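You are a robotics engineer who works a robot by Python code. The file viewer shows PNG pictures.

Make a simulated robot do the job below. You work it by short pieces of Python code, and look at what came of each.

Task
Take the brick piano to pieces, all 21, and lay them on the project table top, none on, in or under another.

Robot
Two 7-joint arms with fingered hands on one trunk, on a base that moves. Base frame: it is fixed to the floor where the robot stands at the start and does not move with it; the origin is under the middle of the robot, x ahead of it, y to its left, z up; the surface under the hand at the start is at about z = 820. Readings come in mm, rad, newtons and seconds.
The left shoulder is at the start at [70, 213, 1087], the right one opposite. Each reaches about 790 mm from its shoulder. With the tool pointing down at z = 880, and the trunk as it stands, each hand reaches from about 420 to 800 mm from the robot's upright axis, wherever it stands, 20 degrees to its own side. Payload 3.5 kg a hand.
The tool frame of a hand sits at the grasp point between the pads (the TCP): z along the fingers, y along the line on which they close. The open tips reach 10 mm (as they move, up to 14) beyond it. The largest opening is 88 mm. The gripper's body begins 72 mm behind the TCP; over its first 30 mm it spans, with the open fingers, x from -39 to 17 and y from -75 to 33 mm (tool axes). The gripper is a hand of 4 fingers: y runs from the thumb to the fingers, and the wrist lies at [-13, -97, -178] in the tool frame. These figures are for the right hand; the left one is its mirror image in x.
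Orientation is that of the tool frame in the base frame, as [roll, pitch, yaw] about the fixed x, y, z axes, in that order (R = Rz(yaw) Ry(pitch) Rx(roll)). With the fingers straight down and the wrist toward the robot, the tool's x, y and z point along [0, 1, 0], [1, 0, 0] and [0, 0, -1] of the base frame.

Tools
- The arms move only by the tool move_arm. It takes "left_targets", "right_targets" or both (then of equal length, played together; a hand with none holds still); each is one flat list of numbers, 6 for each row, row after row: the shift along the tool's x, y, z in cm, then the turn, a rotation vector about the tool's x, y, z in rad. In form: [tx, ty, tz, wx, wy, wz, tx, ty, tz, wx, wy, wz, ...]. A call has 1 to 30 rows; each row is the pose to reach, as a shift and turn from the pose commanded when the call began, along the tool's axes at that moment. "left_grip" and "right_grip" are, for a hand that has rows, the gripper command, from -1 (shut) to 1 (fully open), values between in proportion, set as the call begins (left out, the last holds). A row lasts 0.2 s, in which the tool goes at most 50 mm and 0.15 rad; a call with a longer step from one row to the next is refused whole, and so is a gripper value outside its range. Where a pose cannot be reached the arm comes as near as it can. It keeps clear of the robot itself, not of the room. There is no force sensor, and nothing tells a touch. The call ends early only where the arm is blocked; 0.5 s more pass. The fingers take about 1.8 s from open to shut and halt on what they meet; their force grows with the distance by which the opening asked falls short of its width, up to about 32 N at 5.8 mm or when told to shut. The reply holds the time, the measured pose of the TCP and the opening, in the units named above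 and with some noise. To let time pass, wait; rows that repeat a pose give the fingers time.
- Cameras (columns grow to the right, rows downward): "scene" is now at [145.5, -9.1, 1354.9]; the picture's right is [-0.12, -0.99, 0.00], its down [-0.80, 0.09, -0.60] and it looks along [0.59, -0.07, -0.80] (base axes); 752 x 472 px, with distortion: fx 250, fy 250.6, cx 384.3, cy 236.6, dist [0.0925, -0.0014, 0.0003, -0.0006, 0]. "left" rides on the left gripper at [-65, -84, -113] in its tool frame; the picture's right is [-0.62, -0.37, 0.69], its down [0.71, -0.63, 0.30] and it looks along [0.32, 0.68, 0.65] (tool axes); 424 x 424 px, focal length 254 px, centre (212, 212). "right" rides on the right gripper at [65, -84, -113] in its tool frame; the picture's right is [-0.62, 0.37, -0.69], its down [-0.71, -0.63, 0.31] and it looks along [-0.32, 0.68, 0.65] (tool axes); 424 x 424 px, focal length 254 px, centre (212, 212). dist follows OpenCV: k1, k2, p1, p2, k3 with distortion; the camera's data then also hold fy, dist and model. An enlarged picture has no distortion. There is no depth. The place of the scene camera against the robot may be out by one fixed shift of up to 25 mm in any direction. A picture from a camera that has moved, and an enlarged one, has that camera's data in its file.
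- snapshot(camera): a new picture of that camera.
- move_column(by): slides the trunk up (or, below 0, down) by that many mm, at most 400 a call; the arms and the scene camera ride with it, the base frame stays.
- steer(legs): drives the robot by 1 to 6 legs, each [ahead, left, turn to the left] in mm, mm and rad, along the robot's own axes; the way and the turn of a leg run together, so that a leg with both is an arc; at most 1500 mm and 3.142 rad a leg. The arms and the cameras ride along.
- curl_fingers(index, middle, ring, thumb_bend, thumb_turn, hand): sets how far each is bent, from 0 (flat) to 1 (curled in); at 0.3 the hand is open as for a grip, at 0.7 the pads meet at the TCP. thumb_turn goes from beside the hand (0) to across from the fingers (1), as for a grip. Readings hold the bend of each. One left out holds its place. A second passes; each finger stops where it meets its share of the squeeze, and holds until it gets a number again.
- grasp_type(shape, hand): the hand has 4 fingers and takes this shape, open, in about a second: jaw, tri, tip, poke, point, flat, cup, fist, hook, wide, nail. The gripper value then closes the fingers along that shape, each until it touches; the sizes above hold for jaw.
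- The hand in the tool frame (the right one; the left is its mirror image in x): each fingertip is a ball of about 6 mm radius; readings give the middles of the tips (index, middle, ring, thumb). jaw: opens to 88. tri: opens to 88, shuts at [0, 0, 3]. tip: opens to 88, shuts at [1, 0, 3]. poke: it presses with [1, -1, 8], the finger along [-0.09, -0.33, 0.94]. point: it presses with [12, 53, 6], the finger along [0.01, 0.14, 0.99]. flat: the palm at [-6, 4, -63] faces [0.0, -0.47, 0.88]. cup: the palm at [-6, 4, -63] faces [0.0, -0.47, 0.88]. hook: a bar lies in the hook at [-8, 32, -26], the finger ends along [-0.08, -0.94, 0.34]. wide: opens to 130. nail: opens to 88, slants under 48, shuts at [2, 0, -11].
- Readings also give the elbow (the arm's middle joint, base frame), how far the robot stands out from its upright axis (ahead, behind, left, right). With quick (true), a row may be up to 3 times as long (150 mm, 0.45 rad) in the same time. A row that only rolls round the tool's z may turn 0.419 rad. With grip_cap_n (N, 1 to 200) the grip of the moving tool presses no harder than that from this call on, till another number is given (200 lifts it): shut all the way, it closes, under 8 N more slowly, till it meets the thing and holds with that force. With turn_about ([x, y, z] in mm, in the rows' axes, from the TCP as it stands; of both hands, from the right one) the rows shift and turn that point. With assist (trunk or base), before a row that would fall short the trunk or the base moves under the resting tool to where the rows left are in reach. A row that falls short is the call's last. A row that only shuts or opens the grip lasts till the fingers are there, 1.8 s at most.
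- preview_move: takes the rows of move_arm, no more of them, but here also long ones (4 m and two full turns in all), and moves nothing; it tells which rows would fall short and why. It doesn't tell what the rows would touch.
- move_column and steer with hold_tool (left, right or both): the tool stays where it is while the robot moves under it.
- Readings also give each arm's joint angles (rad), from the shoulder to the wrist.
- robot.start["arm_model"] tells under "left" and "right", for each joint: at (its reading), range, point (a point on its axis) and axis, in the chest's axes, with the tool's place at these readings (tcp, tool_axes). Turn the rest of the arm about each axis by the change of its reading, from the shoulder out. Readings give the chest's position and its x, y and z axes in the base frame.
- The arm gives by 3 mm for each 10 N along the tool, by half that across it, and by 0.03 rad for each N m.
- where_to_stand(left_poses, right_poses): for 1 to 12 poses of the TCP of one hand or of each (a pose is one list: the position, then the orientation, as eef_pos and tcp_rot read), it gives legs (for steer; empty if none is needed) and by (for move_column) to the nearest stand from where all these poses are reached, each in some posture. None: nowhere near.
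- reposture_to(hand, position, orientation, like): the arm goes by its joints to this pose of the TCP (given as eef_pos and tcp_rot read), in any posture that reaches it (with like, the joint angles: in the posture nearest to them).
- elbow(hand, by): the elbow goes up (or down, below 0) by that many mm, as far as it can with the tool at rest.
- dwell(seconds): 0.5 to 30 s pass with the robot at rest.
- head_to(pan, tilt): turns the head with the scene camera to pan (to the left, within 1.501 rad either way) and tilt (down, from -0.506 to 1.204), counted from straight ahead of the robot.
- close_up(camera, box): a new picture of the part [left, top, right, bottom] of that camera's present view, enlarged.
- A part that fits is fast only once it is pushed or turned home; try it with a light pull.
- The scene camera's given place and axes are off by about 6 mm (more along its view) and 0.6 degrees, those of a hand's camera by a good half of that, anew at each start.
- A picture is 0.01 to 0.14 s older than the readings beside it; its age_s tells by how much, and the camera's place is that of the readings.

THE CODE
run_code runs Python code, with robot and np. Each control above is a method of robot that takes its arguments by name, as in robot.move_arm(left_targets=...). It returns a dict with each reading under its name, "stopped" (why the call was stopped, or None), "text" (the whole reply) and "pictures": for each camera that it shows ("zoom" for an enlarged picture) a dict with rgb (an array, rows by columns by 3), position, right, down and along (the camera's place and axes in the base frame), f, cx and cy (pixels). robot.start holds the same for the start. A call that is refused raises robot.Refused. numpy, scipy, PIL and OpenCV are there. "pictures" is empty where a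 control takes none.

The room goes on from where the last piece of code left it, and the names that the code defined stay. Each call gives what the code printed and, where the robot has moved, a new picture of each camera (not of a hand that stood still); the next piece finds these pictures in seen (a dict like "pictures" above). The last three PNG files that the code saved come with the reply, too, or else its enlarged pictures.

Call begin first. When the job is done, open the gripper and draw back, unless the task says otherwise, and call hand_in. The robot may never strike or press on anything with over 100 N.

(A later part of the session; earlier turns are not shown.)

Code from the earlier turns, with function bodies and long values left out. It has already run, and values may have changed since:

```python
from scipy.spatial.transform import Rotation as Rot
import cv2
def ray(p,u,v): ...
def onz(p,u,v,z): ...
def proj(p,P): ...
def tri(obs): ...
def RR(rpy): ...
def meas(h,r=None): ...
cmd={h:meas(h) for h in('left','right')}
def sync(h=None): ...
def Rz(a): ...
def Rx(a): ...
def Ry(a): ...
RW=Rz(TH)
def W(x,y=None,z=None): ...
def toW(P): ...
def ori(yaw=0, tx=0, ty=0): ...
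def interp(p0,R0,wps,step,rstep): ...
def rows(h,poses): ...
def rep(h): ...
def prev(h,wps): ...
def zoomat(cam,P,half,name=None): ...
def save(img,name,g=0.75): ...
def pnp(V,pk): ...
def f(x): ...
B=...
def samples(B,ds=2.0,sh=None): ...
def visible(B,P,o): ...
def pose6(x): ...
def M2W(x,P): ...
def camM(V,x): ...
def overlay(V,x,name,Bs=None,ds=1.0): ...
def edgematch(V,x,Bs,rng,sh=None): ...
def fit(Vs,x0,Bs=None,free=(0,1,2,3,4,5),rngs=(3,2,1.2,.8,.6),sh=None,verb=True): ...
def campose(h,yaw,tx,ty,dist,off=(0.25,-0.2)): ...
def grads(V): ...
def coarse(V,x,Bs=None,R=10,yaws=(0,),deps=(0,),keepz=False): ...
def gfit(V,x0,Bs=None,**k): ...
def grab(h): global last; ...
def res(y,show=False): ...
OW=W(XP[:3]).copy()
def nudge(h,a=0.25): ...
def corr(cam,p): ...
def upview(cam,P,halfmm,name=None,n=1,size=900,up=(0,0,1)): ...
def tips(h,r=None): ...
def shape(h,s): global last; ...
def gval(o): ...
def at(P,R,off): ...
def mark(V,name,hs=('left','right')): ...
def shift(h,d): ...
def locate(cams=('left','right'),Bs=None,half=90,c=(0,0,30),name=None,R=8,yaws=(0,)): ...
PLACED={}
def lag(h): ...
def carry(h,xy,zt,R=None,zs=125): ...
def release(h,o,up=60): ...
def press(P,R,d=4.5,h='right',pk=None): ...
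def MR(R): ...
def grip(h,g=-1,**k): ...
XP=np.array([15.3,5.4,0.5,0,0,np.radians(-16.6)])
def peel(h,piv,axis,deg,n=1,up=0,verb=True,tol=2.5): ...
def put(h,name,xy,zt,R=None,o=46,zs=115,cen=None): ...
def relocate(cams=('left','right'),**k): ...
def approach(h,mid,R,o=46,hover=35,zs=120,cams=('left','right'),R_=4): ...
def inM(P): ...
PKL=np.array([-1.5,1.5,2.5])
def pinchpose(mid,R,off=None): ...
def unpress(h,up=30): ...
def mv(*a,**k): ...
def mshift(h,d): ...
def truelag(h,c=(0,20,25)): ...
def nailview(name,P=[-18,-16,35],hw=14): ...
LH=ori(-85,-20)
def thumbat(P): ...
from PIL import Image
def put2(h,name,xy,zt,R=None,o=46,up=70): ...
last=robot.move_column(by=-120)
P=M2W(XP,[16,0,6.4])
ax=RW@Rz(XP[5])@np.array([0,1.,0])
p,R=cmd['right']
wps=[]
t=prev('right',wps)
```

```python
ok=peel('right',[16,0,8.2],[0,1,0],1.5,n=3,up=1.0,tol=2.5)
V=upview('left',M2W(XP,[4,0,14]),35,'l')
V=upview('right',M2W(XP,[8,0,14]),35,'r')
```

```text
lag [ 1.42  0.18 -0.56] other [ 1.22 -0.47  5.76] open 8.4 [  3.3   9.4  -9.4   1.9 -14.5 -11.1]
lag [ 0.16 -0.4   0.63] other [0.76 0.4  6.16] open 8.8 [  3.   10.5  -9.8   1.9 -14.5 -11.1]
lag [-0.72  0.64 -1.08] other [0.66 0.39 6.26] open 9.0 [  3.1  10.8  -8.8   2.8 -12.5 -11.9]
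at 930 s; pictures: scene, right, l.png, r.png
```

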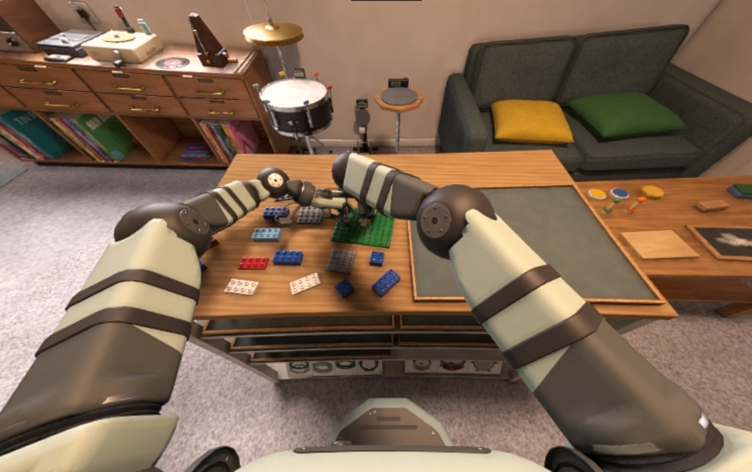

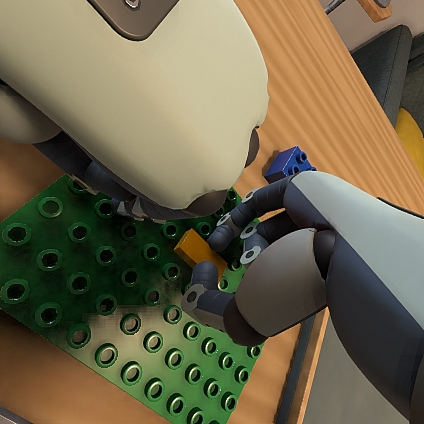

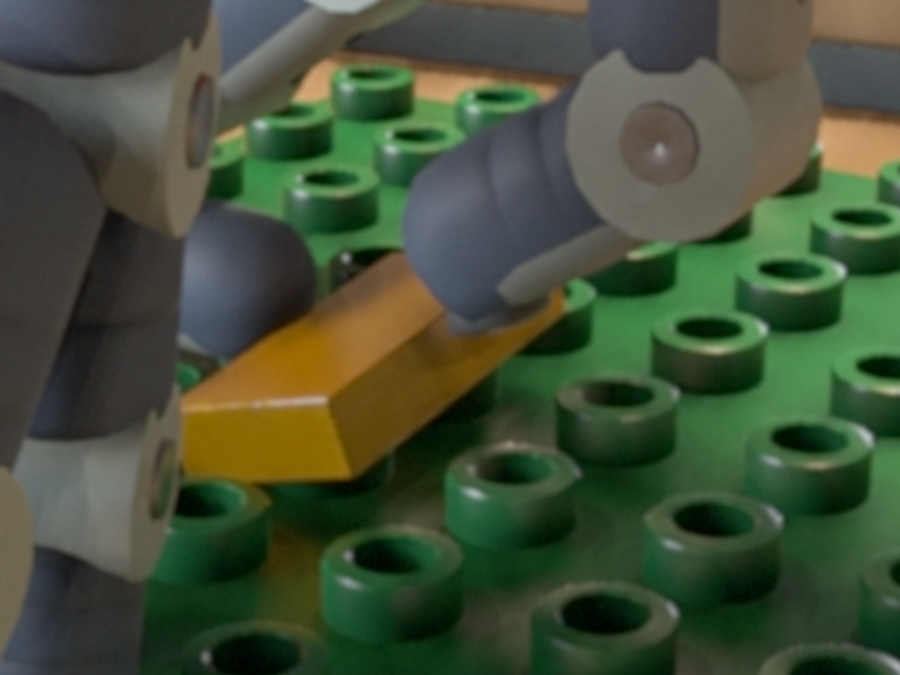

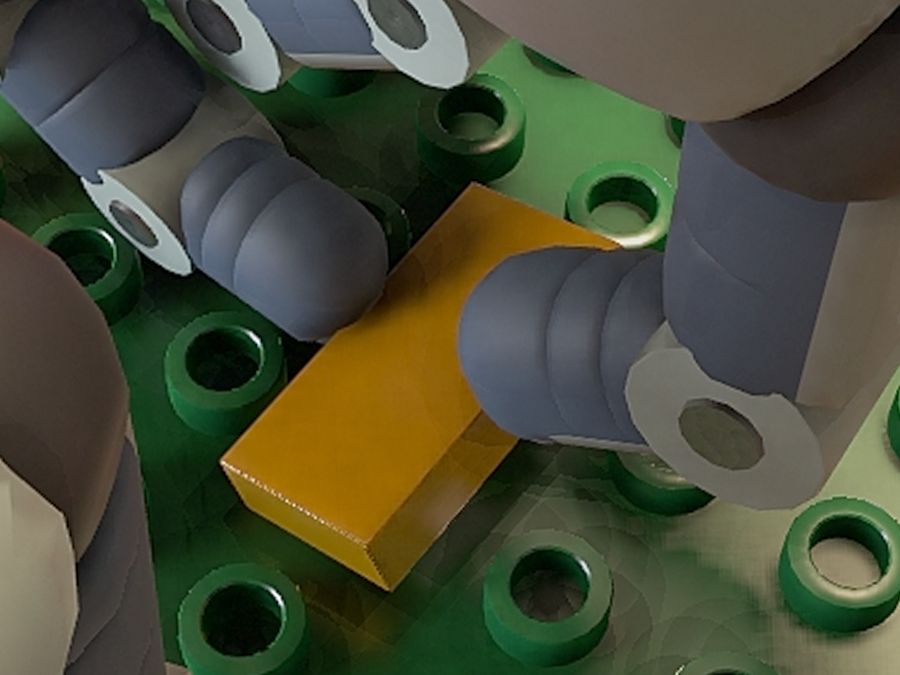

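```python
ok=peel('right',[16,0,11],[0,1,0],0,n=3,up=1.6,tol=2.5)
if ok:
    mv(rg=gval(4),grip_cap_n=5,quiet=True,hold=1)
    mv(right=shift('right',[0,0,4]),step=2,quiet=True);print(last['right_opening'])
V=upview('left',M2W(XP,[8,0,20]),35,'l')
V=upview('right',M2W(XP,[8,0,20]),35,'r')
```

```text
lag [-0.82  0.63 -2.28] other [0.78 0.   6.26] open 9.0 [  3.1  10.8  -8.8   3.4 -13.4 -12. ]
lag [-1.14 -1.99 -2.68] other [0.65 0.49 5.86] open 8.9 [  1.9  11.7  -8.8   3.4 -13.4 -12. ]
lag [-0.04 -2.02 -2.88] other [0.67 0.19 6.26] open 9.0 [  1.9  11.7  -8.8   3.4 -13.4 -12. ]
8.7
at 933 s; pictures: scene, right, l.png, r.png
```

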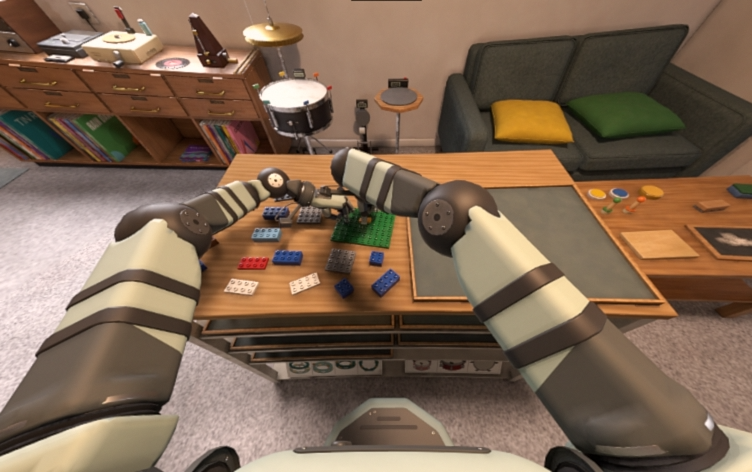

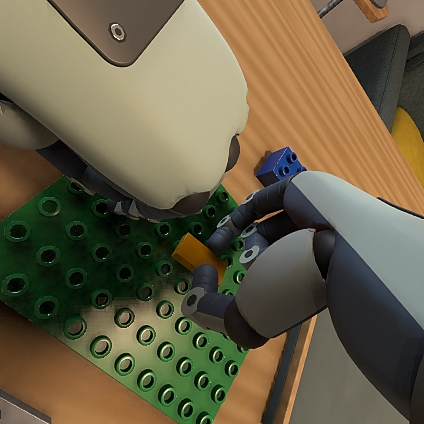

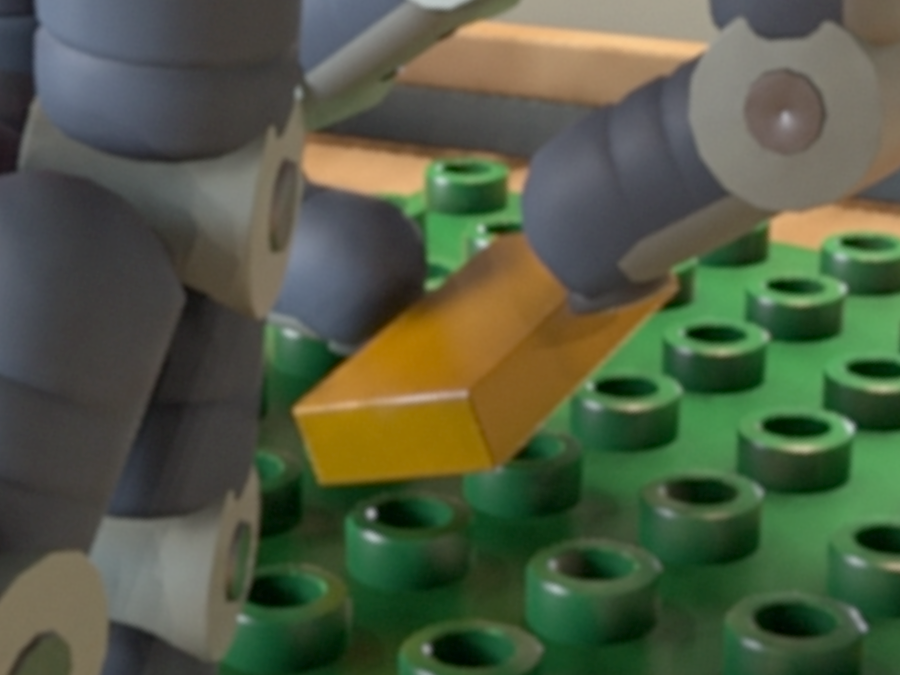

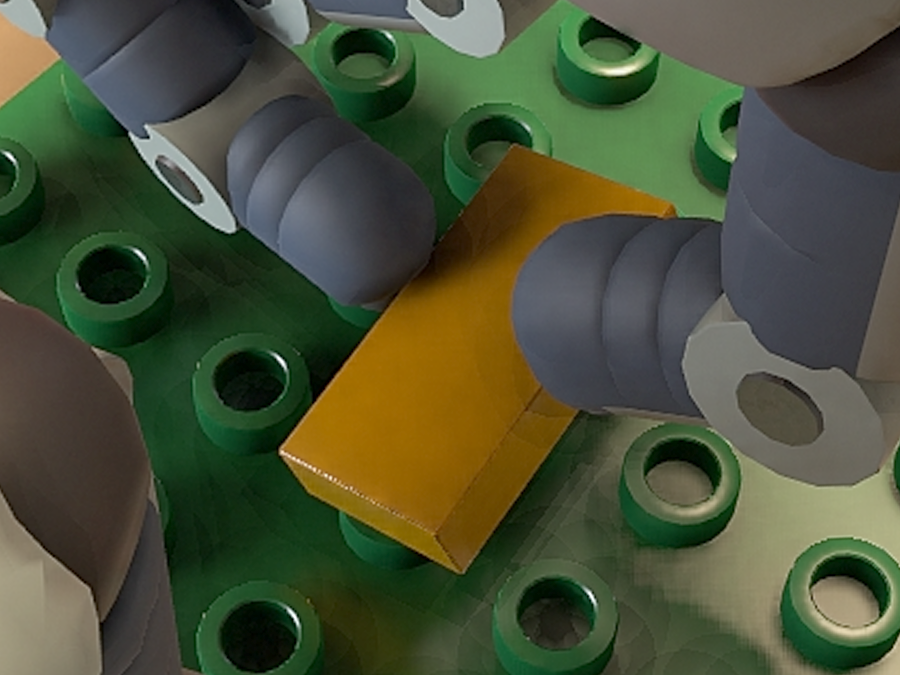

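```python
mv(right=[mshift('right',[0,-3,3]),mshift('right',[10,-25,4])],step=5,quiet=True);print(last['right_opening'])
mv(left=[shift('left',[0,0,8]),shift('left',[0,3,20]),shift('left',[0,80,50]),shift('left',[0,150,70])],step=10,quiet=True);nudge('left')
print(last['right_opening'],toW(cmd['right'][0]),tips('right')[[0,3]])
for xy in [(135,50),(130,45),(125,45)]:
  for yaw,tx in [(-9,4),(10,4),(30,4)]:
    R=ori(yaw,tx)
    print(xy,yaw,tx,prev('right',[(W(xy[0]-20,xy[1],20),R),(W(*xy,15),R),(W(*xy,-3),R)]).split('\n')[0][:160])
V=upview('right',np.array(cmd['right'][0])+[0,0,5],40,'r')
```

```text
8.7
8.7 [ 34.   -11.77  24.67] [[ 43.96 -11.89  31.43]
 [ 22.5   -9.17  38.38]]
(135, 50) -9 4 right hand would fall short: row 1, 2, 3 (row 1: joint 2, 3 at its end (1 is at the shoulder); short by 33.0 mm and 0.07 rad; no clear posture reaches the last 
(135, 50) 10 4 right hand would fall short: row 1, 2, 3 (row 1: joint 2, 3 at its end (1 is at the shoulder); short by 30.0 mm and 0.105 rad; no clear posture reaches the last
(135, 50) 30 4 right hand would fall short: row 1, 2, 3 (row 1: joint 2 at its end (1 is at the shoulder); short by 35.0 mm and 0.244 rad; no clear posture reaches the last po
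(130, 45) -9 4 right hand would fall short: row 1, 2, 3 (row 1: joint 2, 3 at its end (1 is at the shoulder); short by 22.0 mm and 0.052 rad; no clear posture reaches the last
(130, 45) 10 4 right hand would fall short: row 1, 2, 3 (row 1: joint 2, 3 at its end (1 is at the shoulder); short by 19.0 mm and 0.07 rad; no clear posture reaches the last 
(130, 45) 30 4 right hand would fall short: row 1, 2, 3 (row 1: joint 2 at its end (1 is at the shoulder); short by 16.0 mm and 0.122 rad; no clear posture reaches the last po
(125, 45) -9 4 right hand would fall short: row 1, 2, 3 (row 1: joint 2, 3 at its end (1 is at the shoulder); short by 13.0 mm and 0.017 rad; no clear posture reaches the last
(125, 45) 10 4 right hand would fall short: row 1, 2, 3 (row 1: joint 2, 3 at its end (1 is at the shoulder); short by 10.0 mm and 0.035 rad; no clear posture reaches the last
(125, 45) 30 4 right hand would fall short: row 1, 2, 3 (row 1: joint 2 at its end (1 is at the shoulder); short by 6.0 mm and 0.035 rad; no clear posture reaches the last pos
at 939 s; pictures: scene, right, left, r.png
```

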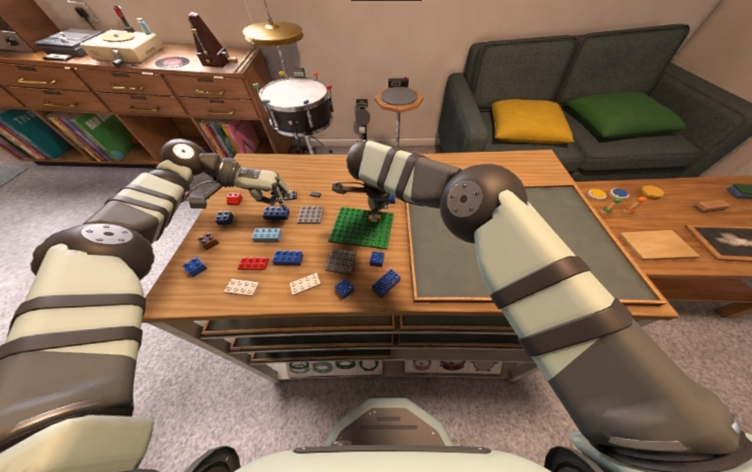

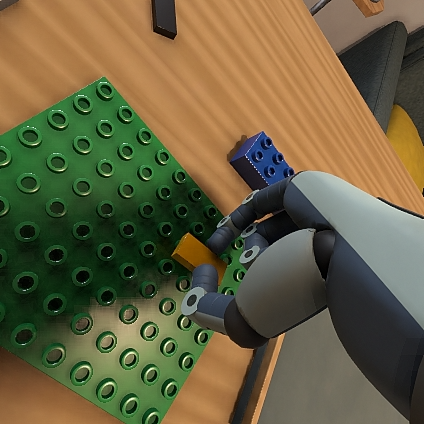

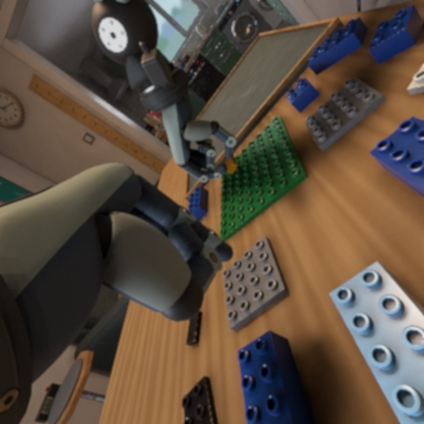

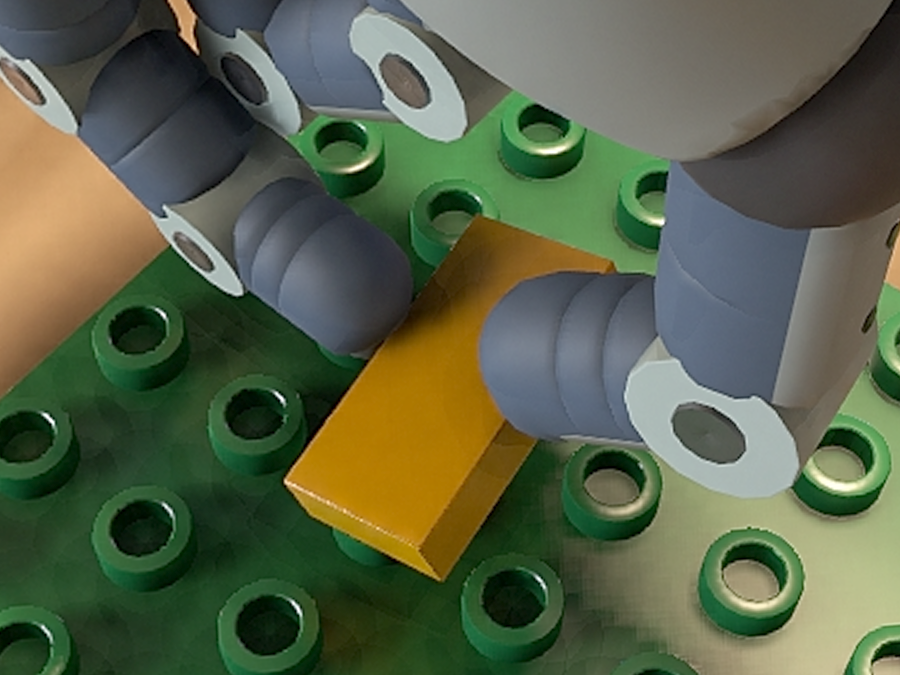

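```python
for xy in [(-40,145),(-60,142),(-80,140),(-10,135),(-88,-68)]:
  for yaw,tx in [(-9,4),(30,4),(60,4),(85,4)]:
    R=ori(yaw,tx)
    print(xy,yaw,tx,prev('right',[(W(0,20,20),R),(W(*xy,15),R),(W(*xy,-3),R)]).split('\n')[0][:130])
def topdown(cam,x0,x1,y0,y1,s=3,z=0,name='t',n=2):
    V=upview(cam,W((x0+x1)/2,(y0+y1)/2,z),((y1-y0)*0.68,(x1-x0)*0.6),None,n=n,size=1500)
    yy,xx=np.meshgrid(np.arange(y1,y0,-1/s),np.arange(x1,x0,-1/s))
    P=OW+np.stack([xx,yy,np.full_like(xx,z)],-1).reshape(-1,3)@RW.T
    m=proj(V,P).reshape(xx.shape+(2,)).astype(np.float32)
    im=cv2.remap(V['rgb'],m[...,0],m[...,1],cv2.INTER_LINEAR).copy()
    for x in range(int(np.ceil(x0/50))*50,int(x1),50):
        v=int((x1-x)*s);cv2.line(im,(0,v),(im.shape[1],v),(255,255,255),1);cv2.putText(im,str(x),(2,v-2),0,.5,(255,255,255),1)
    for y in range(int(np.ceil(y0/50))*50,int(y1),50):
        u=int((y1-y)*s);cv2.line(im,(u,0),(u,im.shape[0]),(255,255,255),1);cv2.putText(im,str(y),(u+2,12),0,.5,(255,255,255),1)
    if name: Image.fromarray(im).save(name+'.png')
    return im
topdown('scene',-220,60,-130,260)
```

```text
(-40, 145) -9 4 right hand would fall short: row 2, 3 (row 2: the arm would meet the robot's body; short by 53.0 mm and 0.0 rad; no clear posture 
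(-40, 145) 30 4 every row is in reach
(-40, 145) 60 4 every row is in reach
(-40, 145) 85 4 every row is in reach
(-60, 142) -9 4 right hand would fall short: row 2, 3 (row 2: joint 2, 5 at its end (1 is at the shoulder); short by 48.0 mm and 0.017 rad; no cle
(-60, 142) 30 4 every row is in reach
(-60, 142) 60 4 every row is in reach
(-60, 142) 85 4 every row is in reach
(-80, 140) -9 4 right hand would fall short: row 2, 3 (row 2: joint 2, 5 at its end (1 is at the shoulder); short by 51.0 mm and 0.0 rad; no clear
(-80, 140) 30 4 every row is in reach
(-80, 140) 60 4 every row is in reach
(-80, 140) 85 4 every row is in reach
(-10, 135) -9 4 right hand would fall short: row 2, 3 (row 2: the arm would meet the robot's body; short by 42.0 mm and 0.0 rad; no clear posture 
(-10, 135) 30 4 every row is in reach
(-10, 135) 60 4 every row is in reach
(-10, 135) 85 4 right hand would fall short: row 3 (row 3: joint 2 at its end (1 is at the shoulder); short by 14.0 mm and 0.0 rad; the last pose 
(-88, -68) -9 4 every row is in reach
(-88, -68) 30 4 every row is in reach
(-88, -68) 60 4 every row is in reach
(-88, -68) 85 4 every row is in reach
at 939 s; pictures: scene, t.png
```

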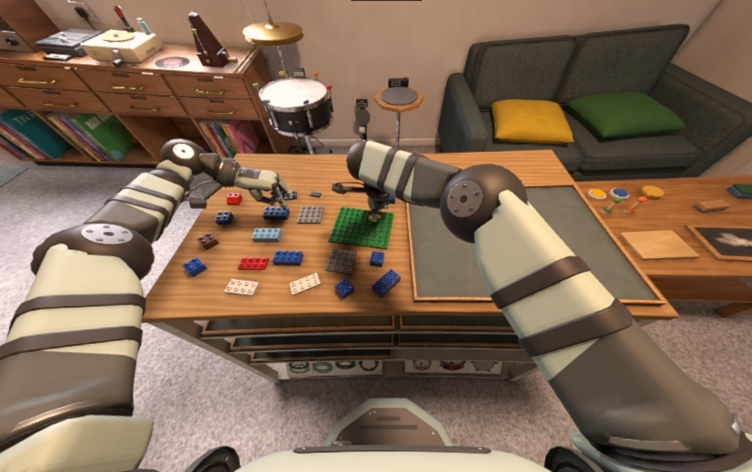

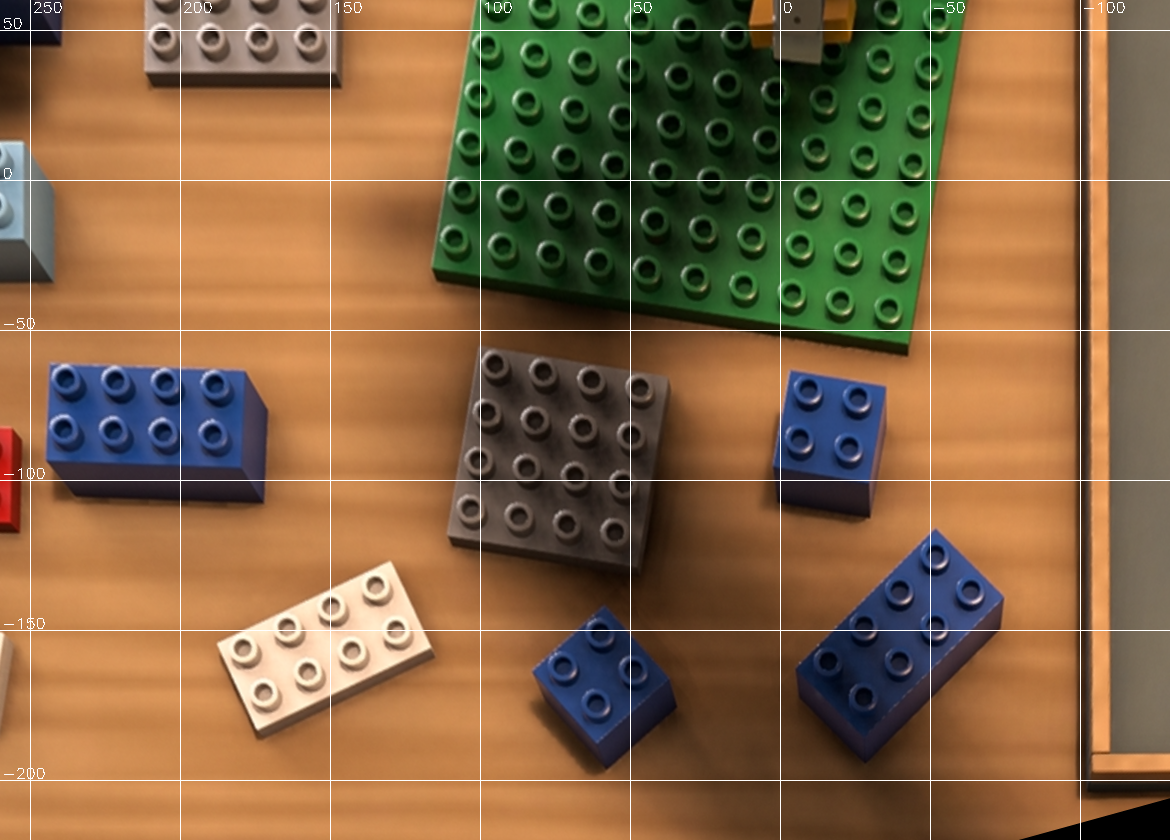

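```python
p=toW(cmd['left'][0])
wl=[(W(p[0],p[1],130),cmd['left'][1]),(W(0,340,170),ori(-50,-10))]
t=prev('left',wl);print(t[:100])
assert t.startswith('every')
mv(left=wl,step=25,quiet=True);nudge('left')
best=None
for xy,yaw in [((-38,158),50),((-42,152),50),((-45,148),55)]:
    R=ori(yaw,3)
    wps=[(W(10,40,17),ori(15,8)),(W(-20,110,17),ori(40,4)),(W(*xy,14),R),(W(*xy,-4),R)]
    t=prev('right',wps);print(xy,t[:160])
    if t.startswith('every'): best=xy;break
assert best
mv(right=wps[:3],step=12,quiet=True);nudge('right')
print(last['right_opening'],lag('right'),tips('right')[[0,3]],last['right_joint angles'])
V=upview('right',W(*best,12),45,'r')
V=upview('scene',W(*best,12),90,'s')
```

```text
every row is in reach
left fingertips at the last pose, as now bent (base frame): [[598.0, 589.0, 98
(-38, 158) every row is in reach
right fingertips at the last pose, as now bent (base frame): [[555.0, 416.0, 822.0], [556.0, 403.0, 861.0], [564.0, 392.0, 867.0], [539.0,
7.9 [-1.89 -1.83 -2.93] [[-38.08 163.41  20.44]
 [-50.24 148.48  22.02]] [1.911, -0.398, 0.813, 1.045, 0.428, -0.241, -0.661]
at 946 s; pictures: scene, right, left, r.png, s.png
```

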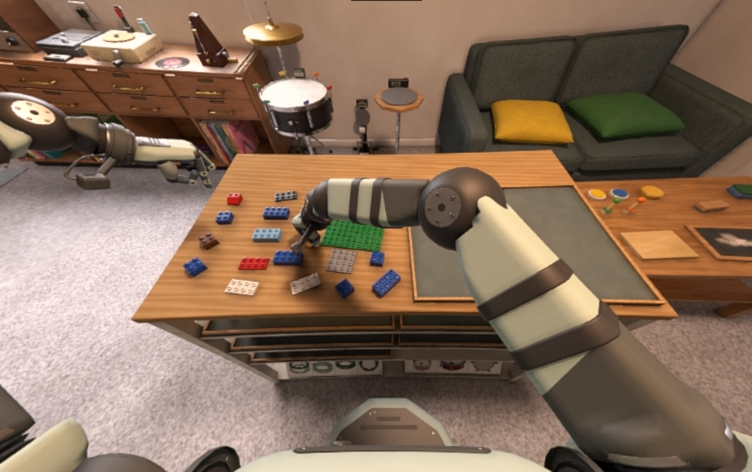

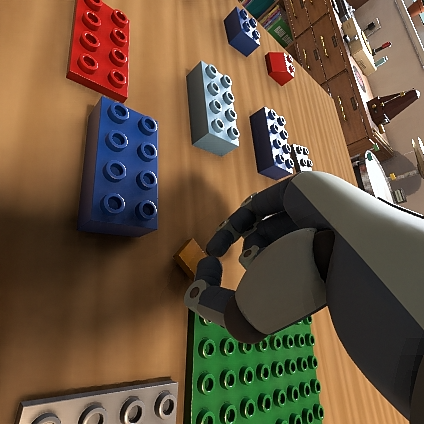

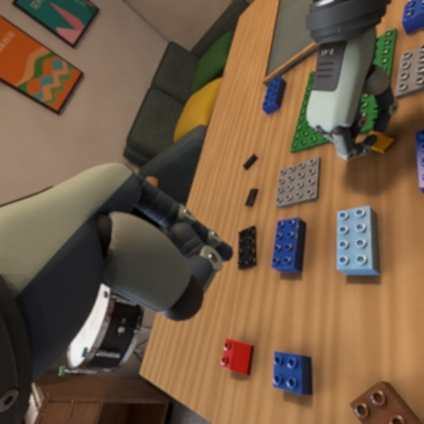

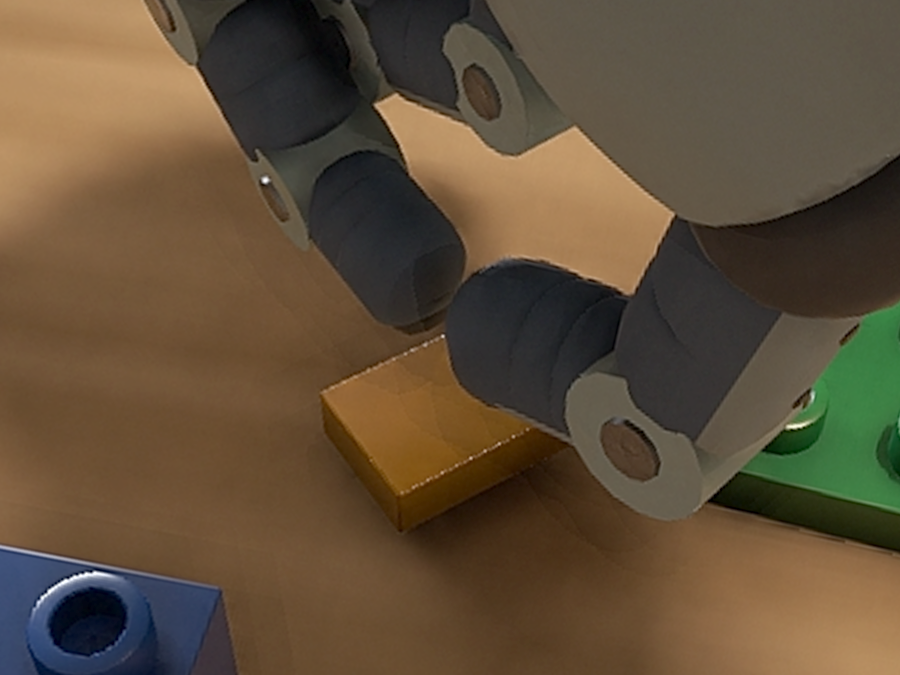

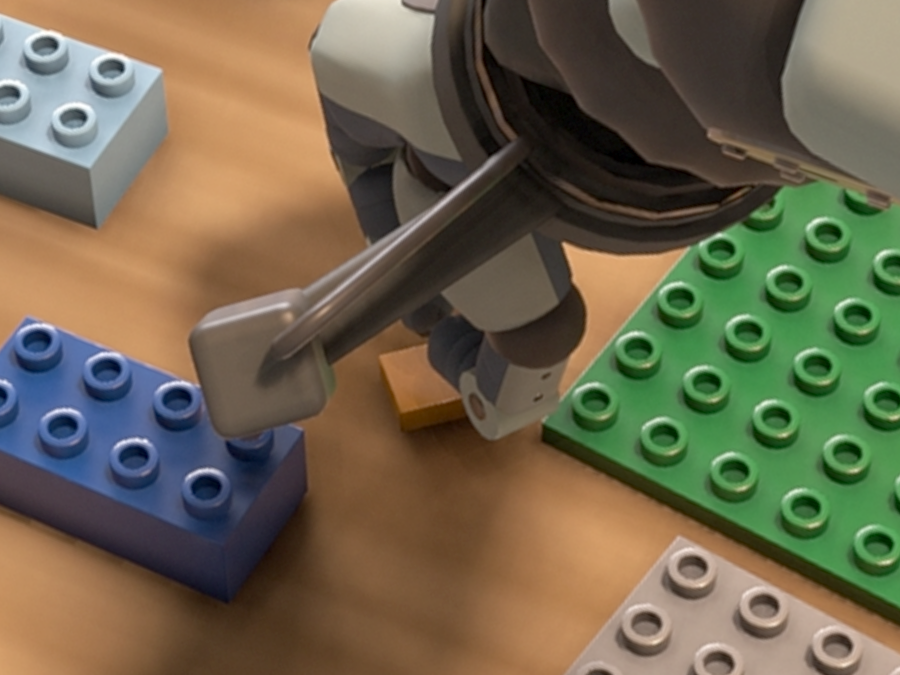

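```python
mv(rg=gval(30),right=shift('right',[0,0,6]),quiet=True,grip_cap_n=200)
mv(right=[shift('right',[0,0,20]),shift('right',[-10,-30,70])],step=15,quiet=True);nudge('right')
PLACED['pedal']=(-40,157);B.pop('pedal')
V=upview('right',W(-40,157,5),70,'r')
wr=[(W(-60,20,130),ori(45,0)),(W(-80,-230,200),ori(30,0))]
t=prev('right',wr);print(t[:200])
if t.startswith('every'): mv(right=wr,step=30,quiet=True)
print(last['right_joint angles'])
```

```text
every row is in reach
right fingertips at the last pose, as now bent (base frame): [[501.0, 34.0, 1028.0], [483.0, 16.0, 1058.0], [486.0, 3.0, 1064.0], [463.0, 15.0, 1030.0]]
[2.707, 0.763, 0.658, 2.03, 0.665, -0.26, -0.815]
at 951 s; pictures: scene, right, r.png
```

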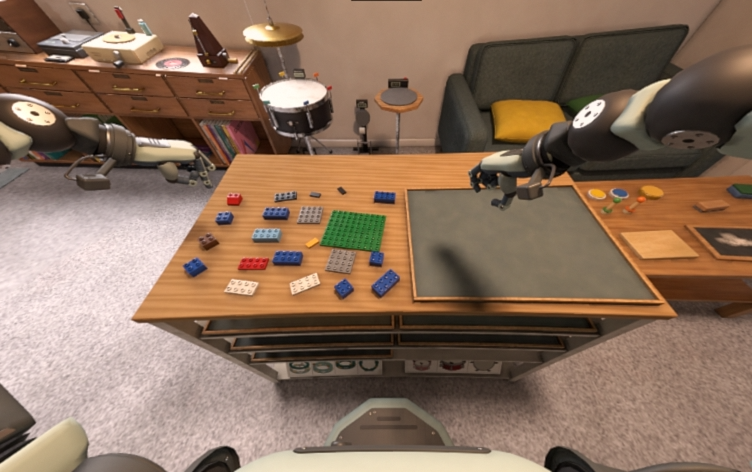

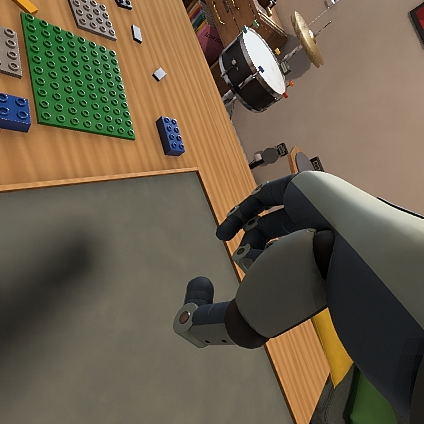

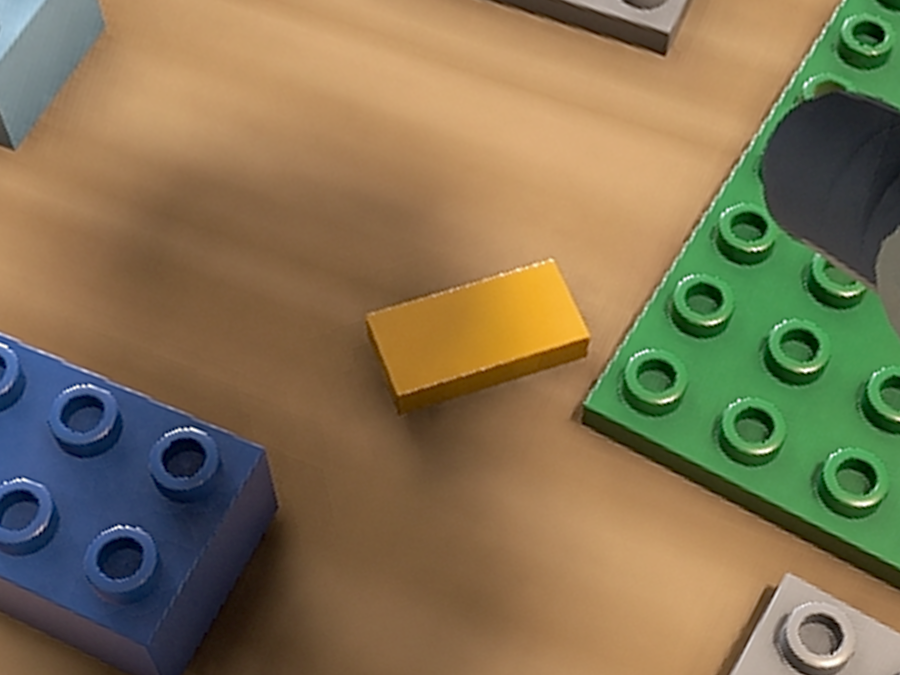

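```python
topdown('scene',-240,230,-130,490,s=2.4,name='t',n=3)
V=upview('scene',W(-40,60,5),(170,130),'s1',n=2,size=1300)
V=upview('scene',W(0,320,5),(200,170),'s2',n=2,size=1300)
```

```text
at 951 s; pictures: t.png, s1.png, s2.png
```

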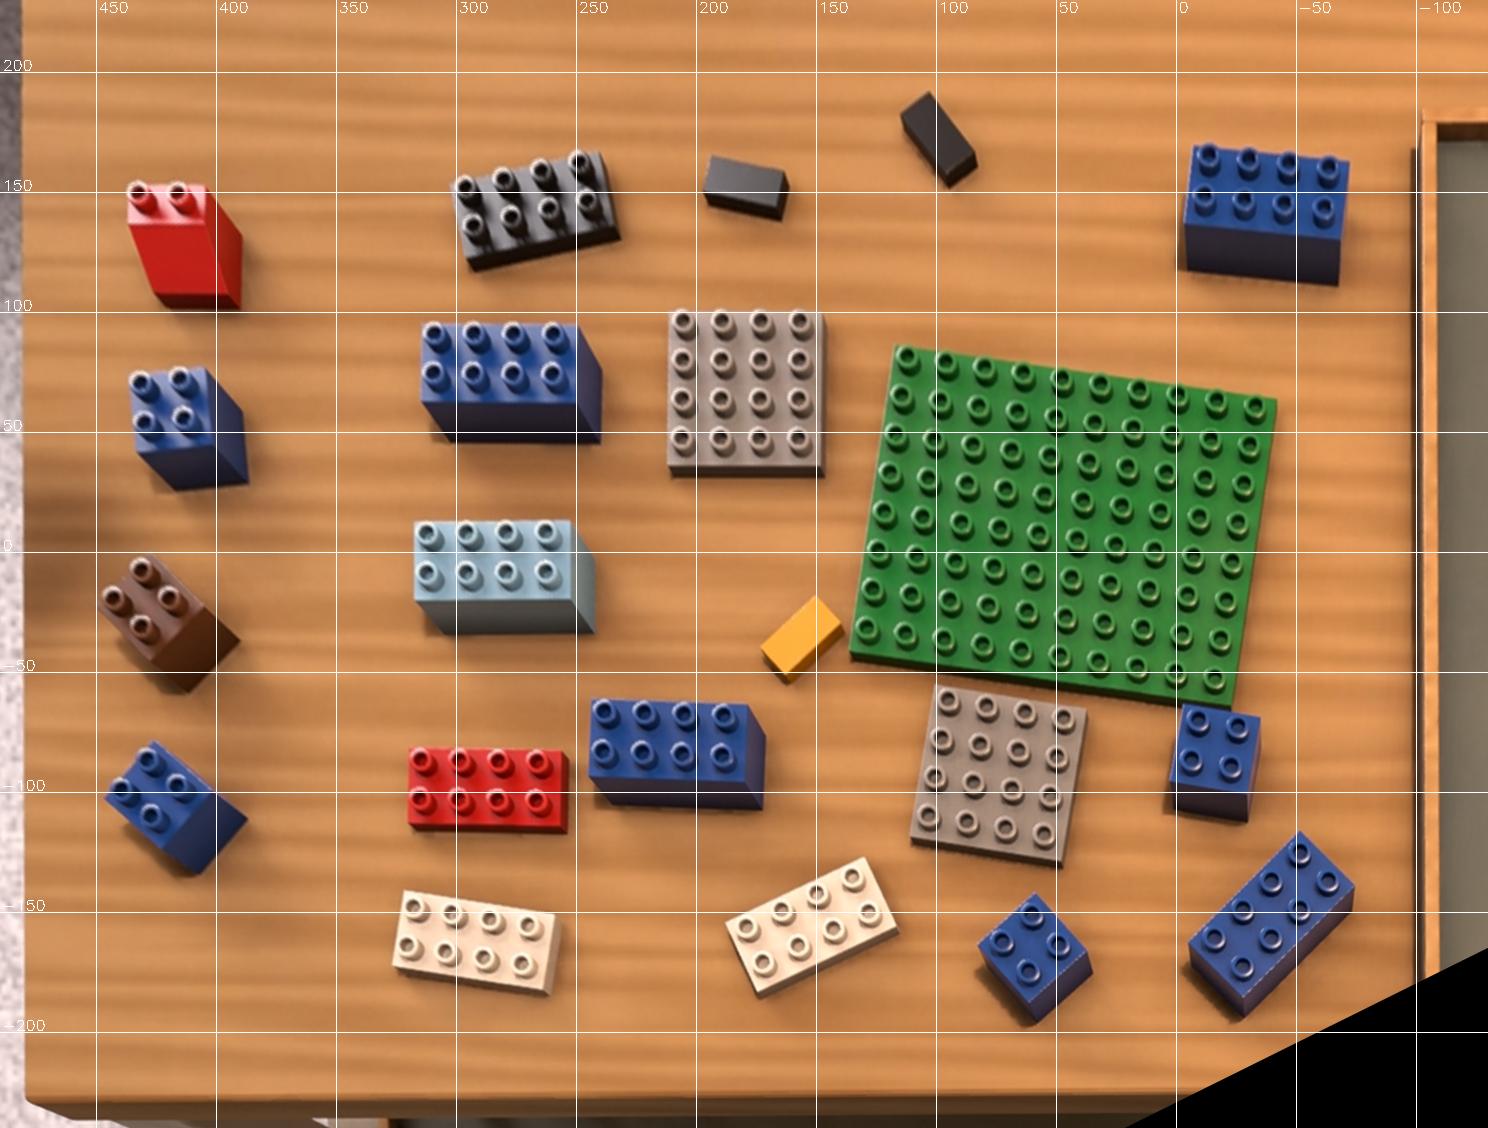

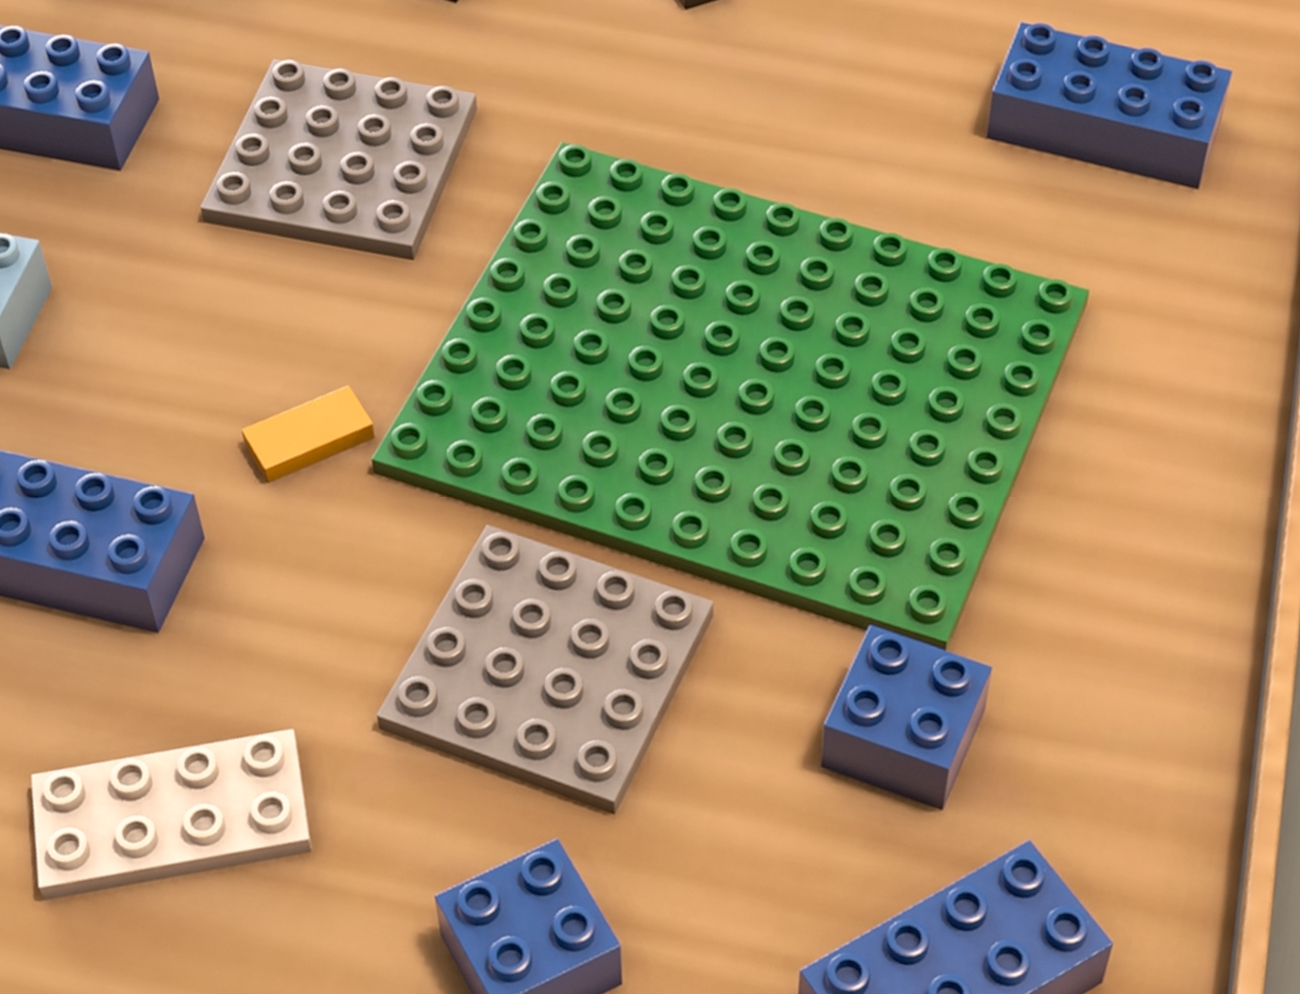

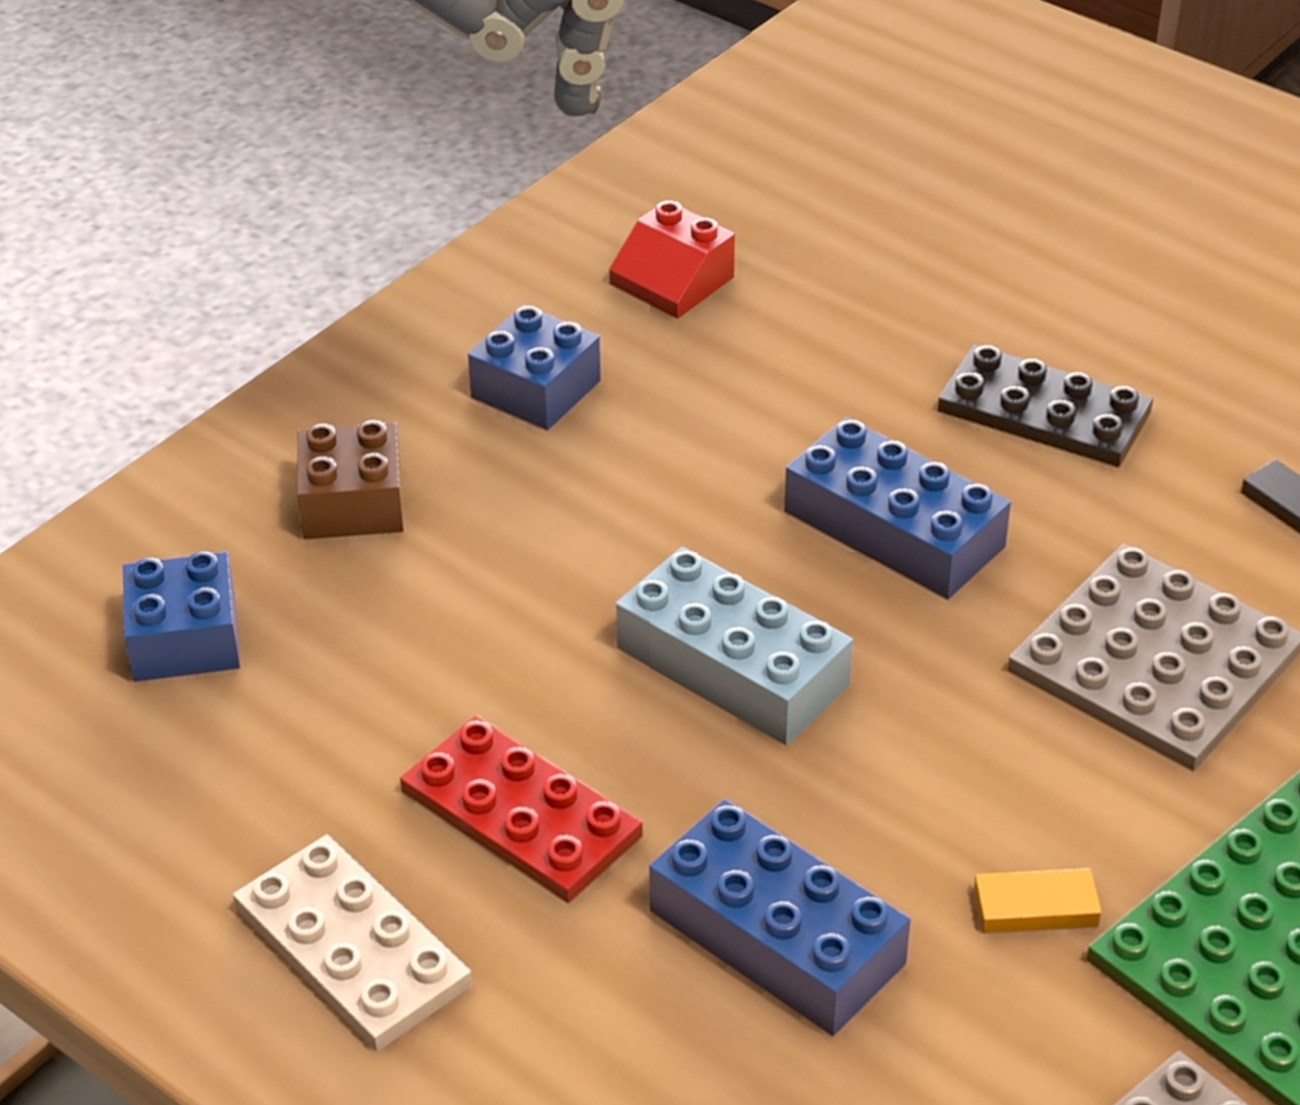

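```python
XP[:]=[10,42,0.5,0,0,np.radians(-7)]
wl=[(W(10,200,130),LH),at(M2W(XP,[0,0,55]),LH,PKL)]
t=prev('left',wl);print(t[:100]);assert t.startswith('every')
mv(left=wl,step=25,quiet=True);nudge('left')
x=locate(('left',),c=(0,0,6),R=7,yaws=(-3,0,3),name='o',half=110)
x2=locate(('scene',),c=(0,0,6),R=7,yaws=(-3,0,3),name='o',half=110)
```

```text
every row is in reach
left fingertips at the last pose, as now bent (base frame): [[591.0, 295.0, 87
left sees model at [ 6.63 45.85 -2.88] [-0.39  1.11 -7.87]
scene sees model at [ 7.59 46.89 -2.72] [ 0.4  -0.25 -9.  ]
at 955 s; pictures: scene, left, oleft.png, oscene.png
```

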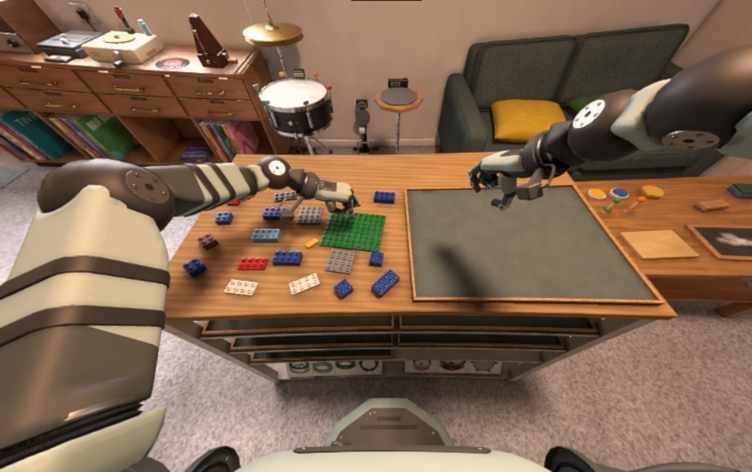

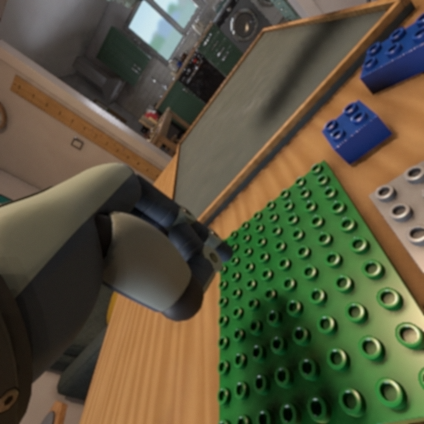

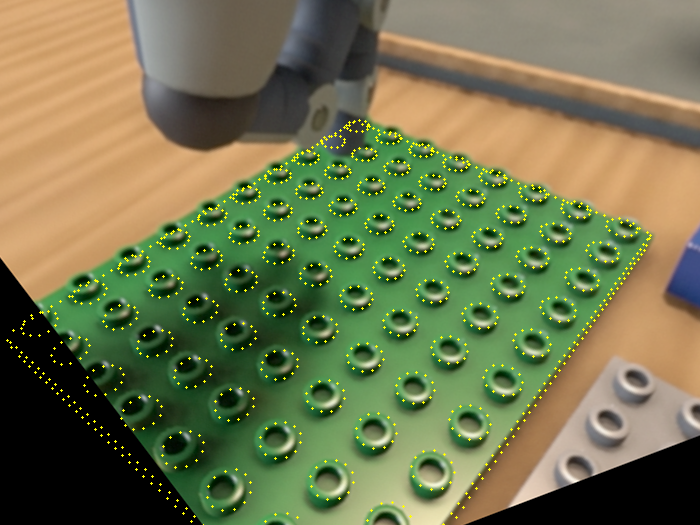

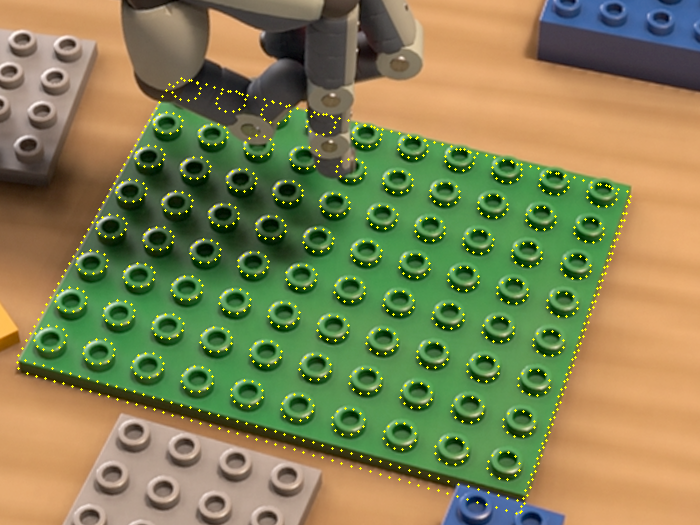

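```python
XP[:]=[6.5,46.5,0.5,0,0,np.radians(-8.3)]
press([0,0,6.4],LH,0.8,h='left',pk=PKL);print(lag('left'))
mv(left=shift('left',[12,-21,0]),step=3,quiet=True);print(lag('left'))
mv(left=shift('left',[-0.7,1.2,0]),quiet=True)
mv(left=[shift('left',[0,0,8]),shift('left',[0,0,30]),shift('left',[0,10,70])],step=6,quiet=True)
wl=[(W(0,200,160),LH),(W(-60,330,220),ori(-40,-10))]
t=prev('left',wl);print(t[:100]);assert t.startswith('every')
mv(left=wl,step=30,quiet=True)
topdown('scene',-240,230,-130,490,s=2.2,name='t',n=3)
V=upview('scene',W(-20,50,5),(190,150),'s1',n=2,size=1300)
```

```text
left at [ 8.4  49.25 14.89] err [0.6  0.37 0.96] rot [ 0.2   0.02 -0.07] open 0.1
tip [ 6.79 49.23 11.98]
[0.6  0.37 0.96]
[-0.27  0.05 -0.44]
every row is in reach
left fingertips at the last pose, as now bent (base frame): [[540.0, 580.0, 10
at 967 s; pictures: scene, left, t.png, s1.png
```

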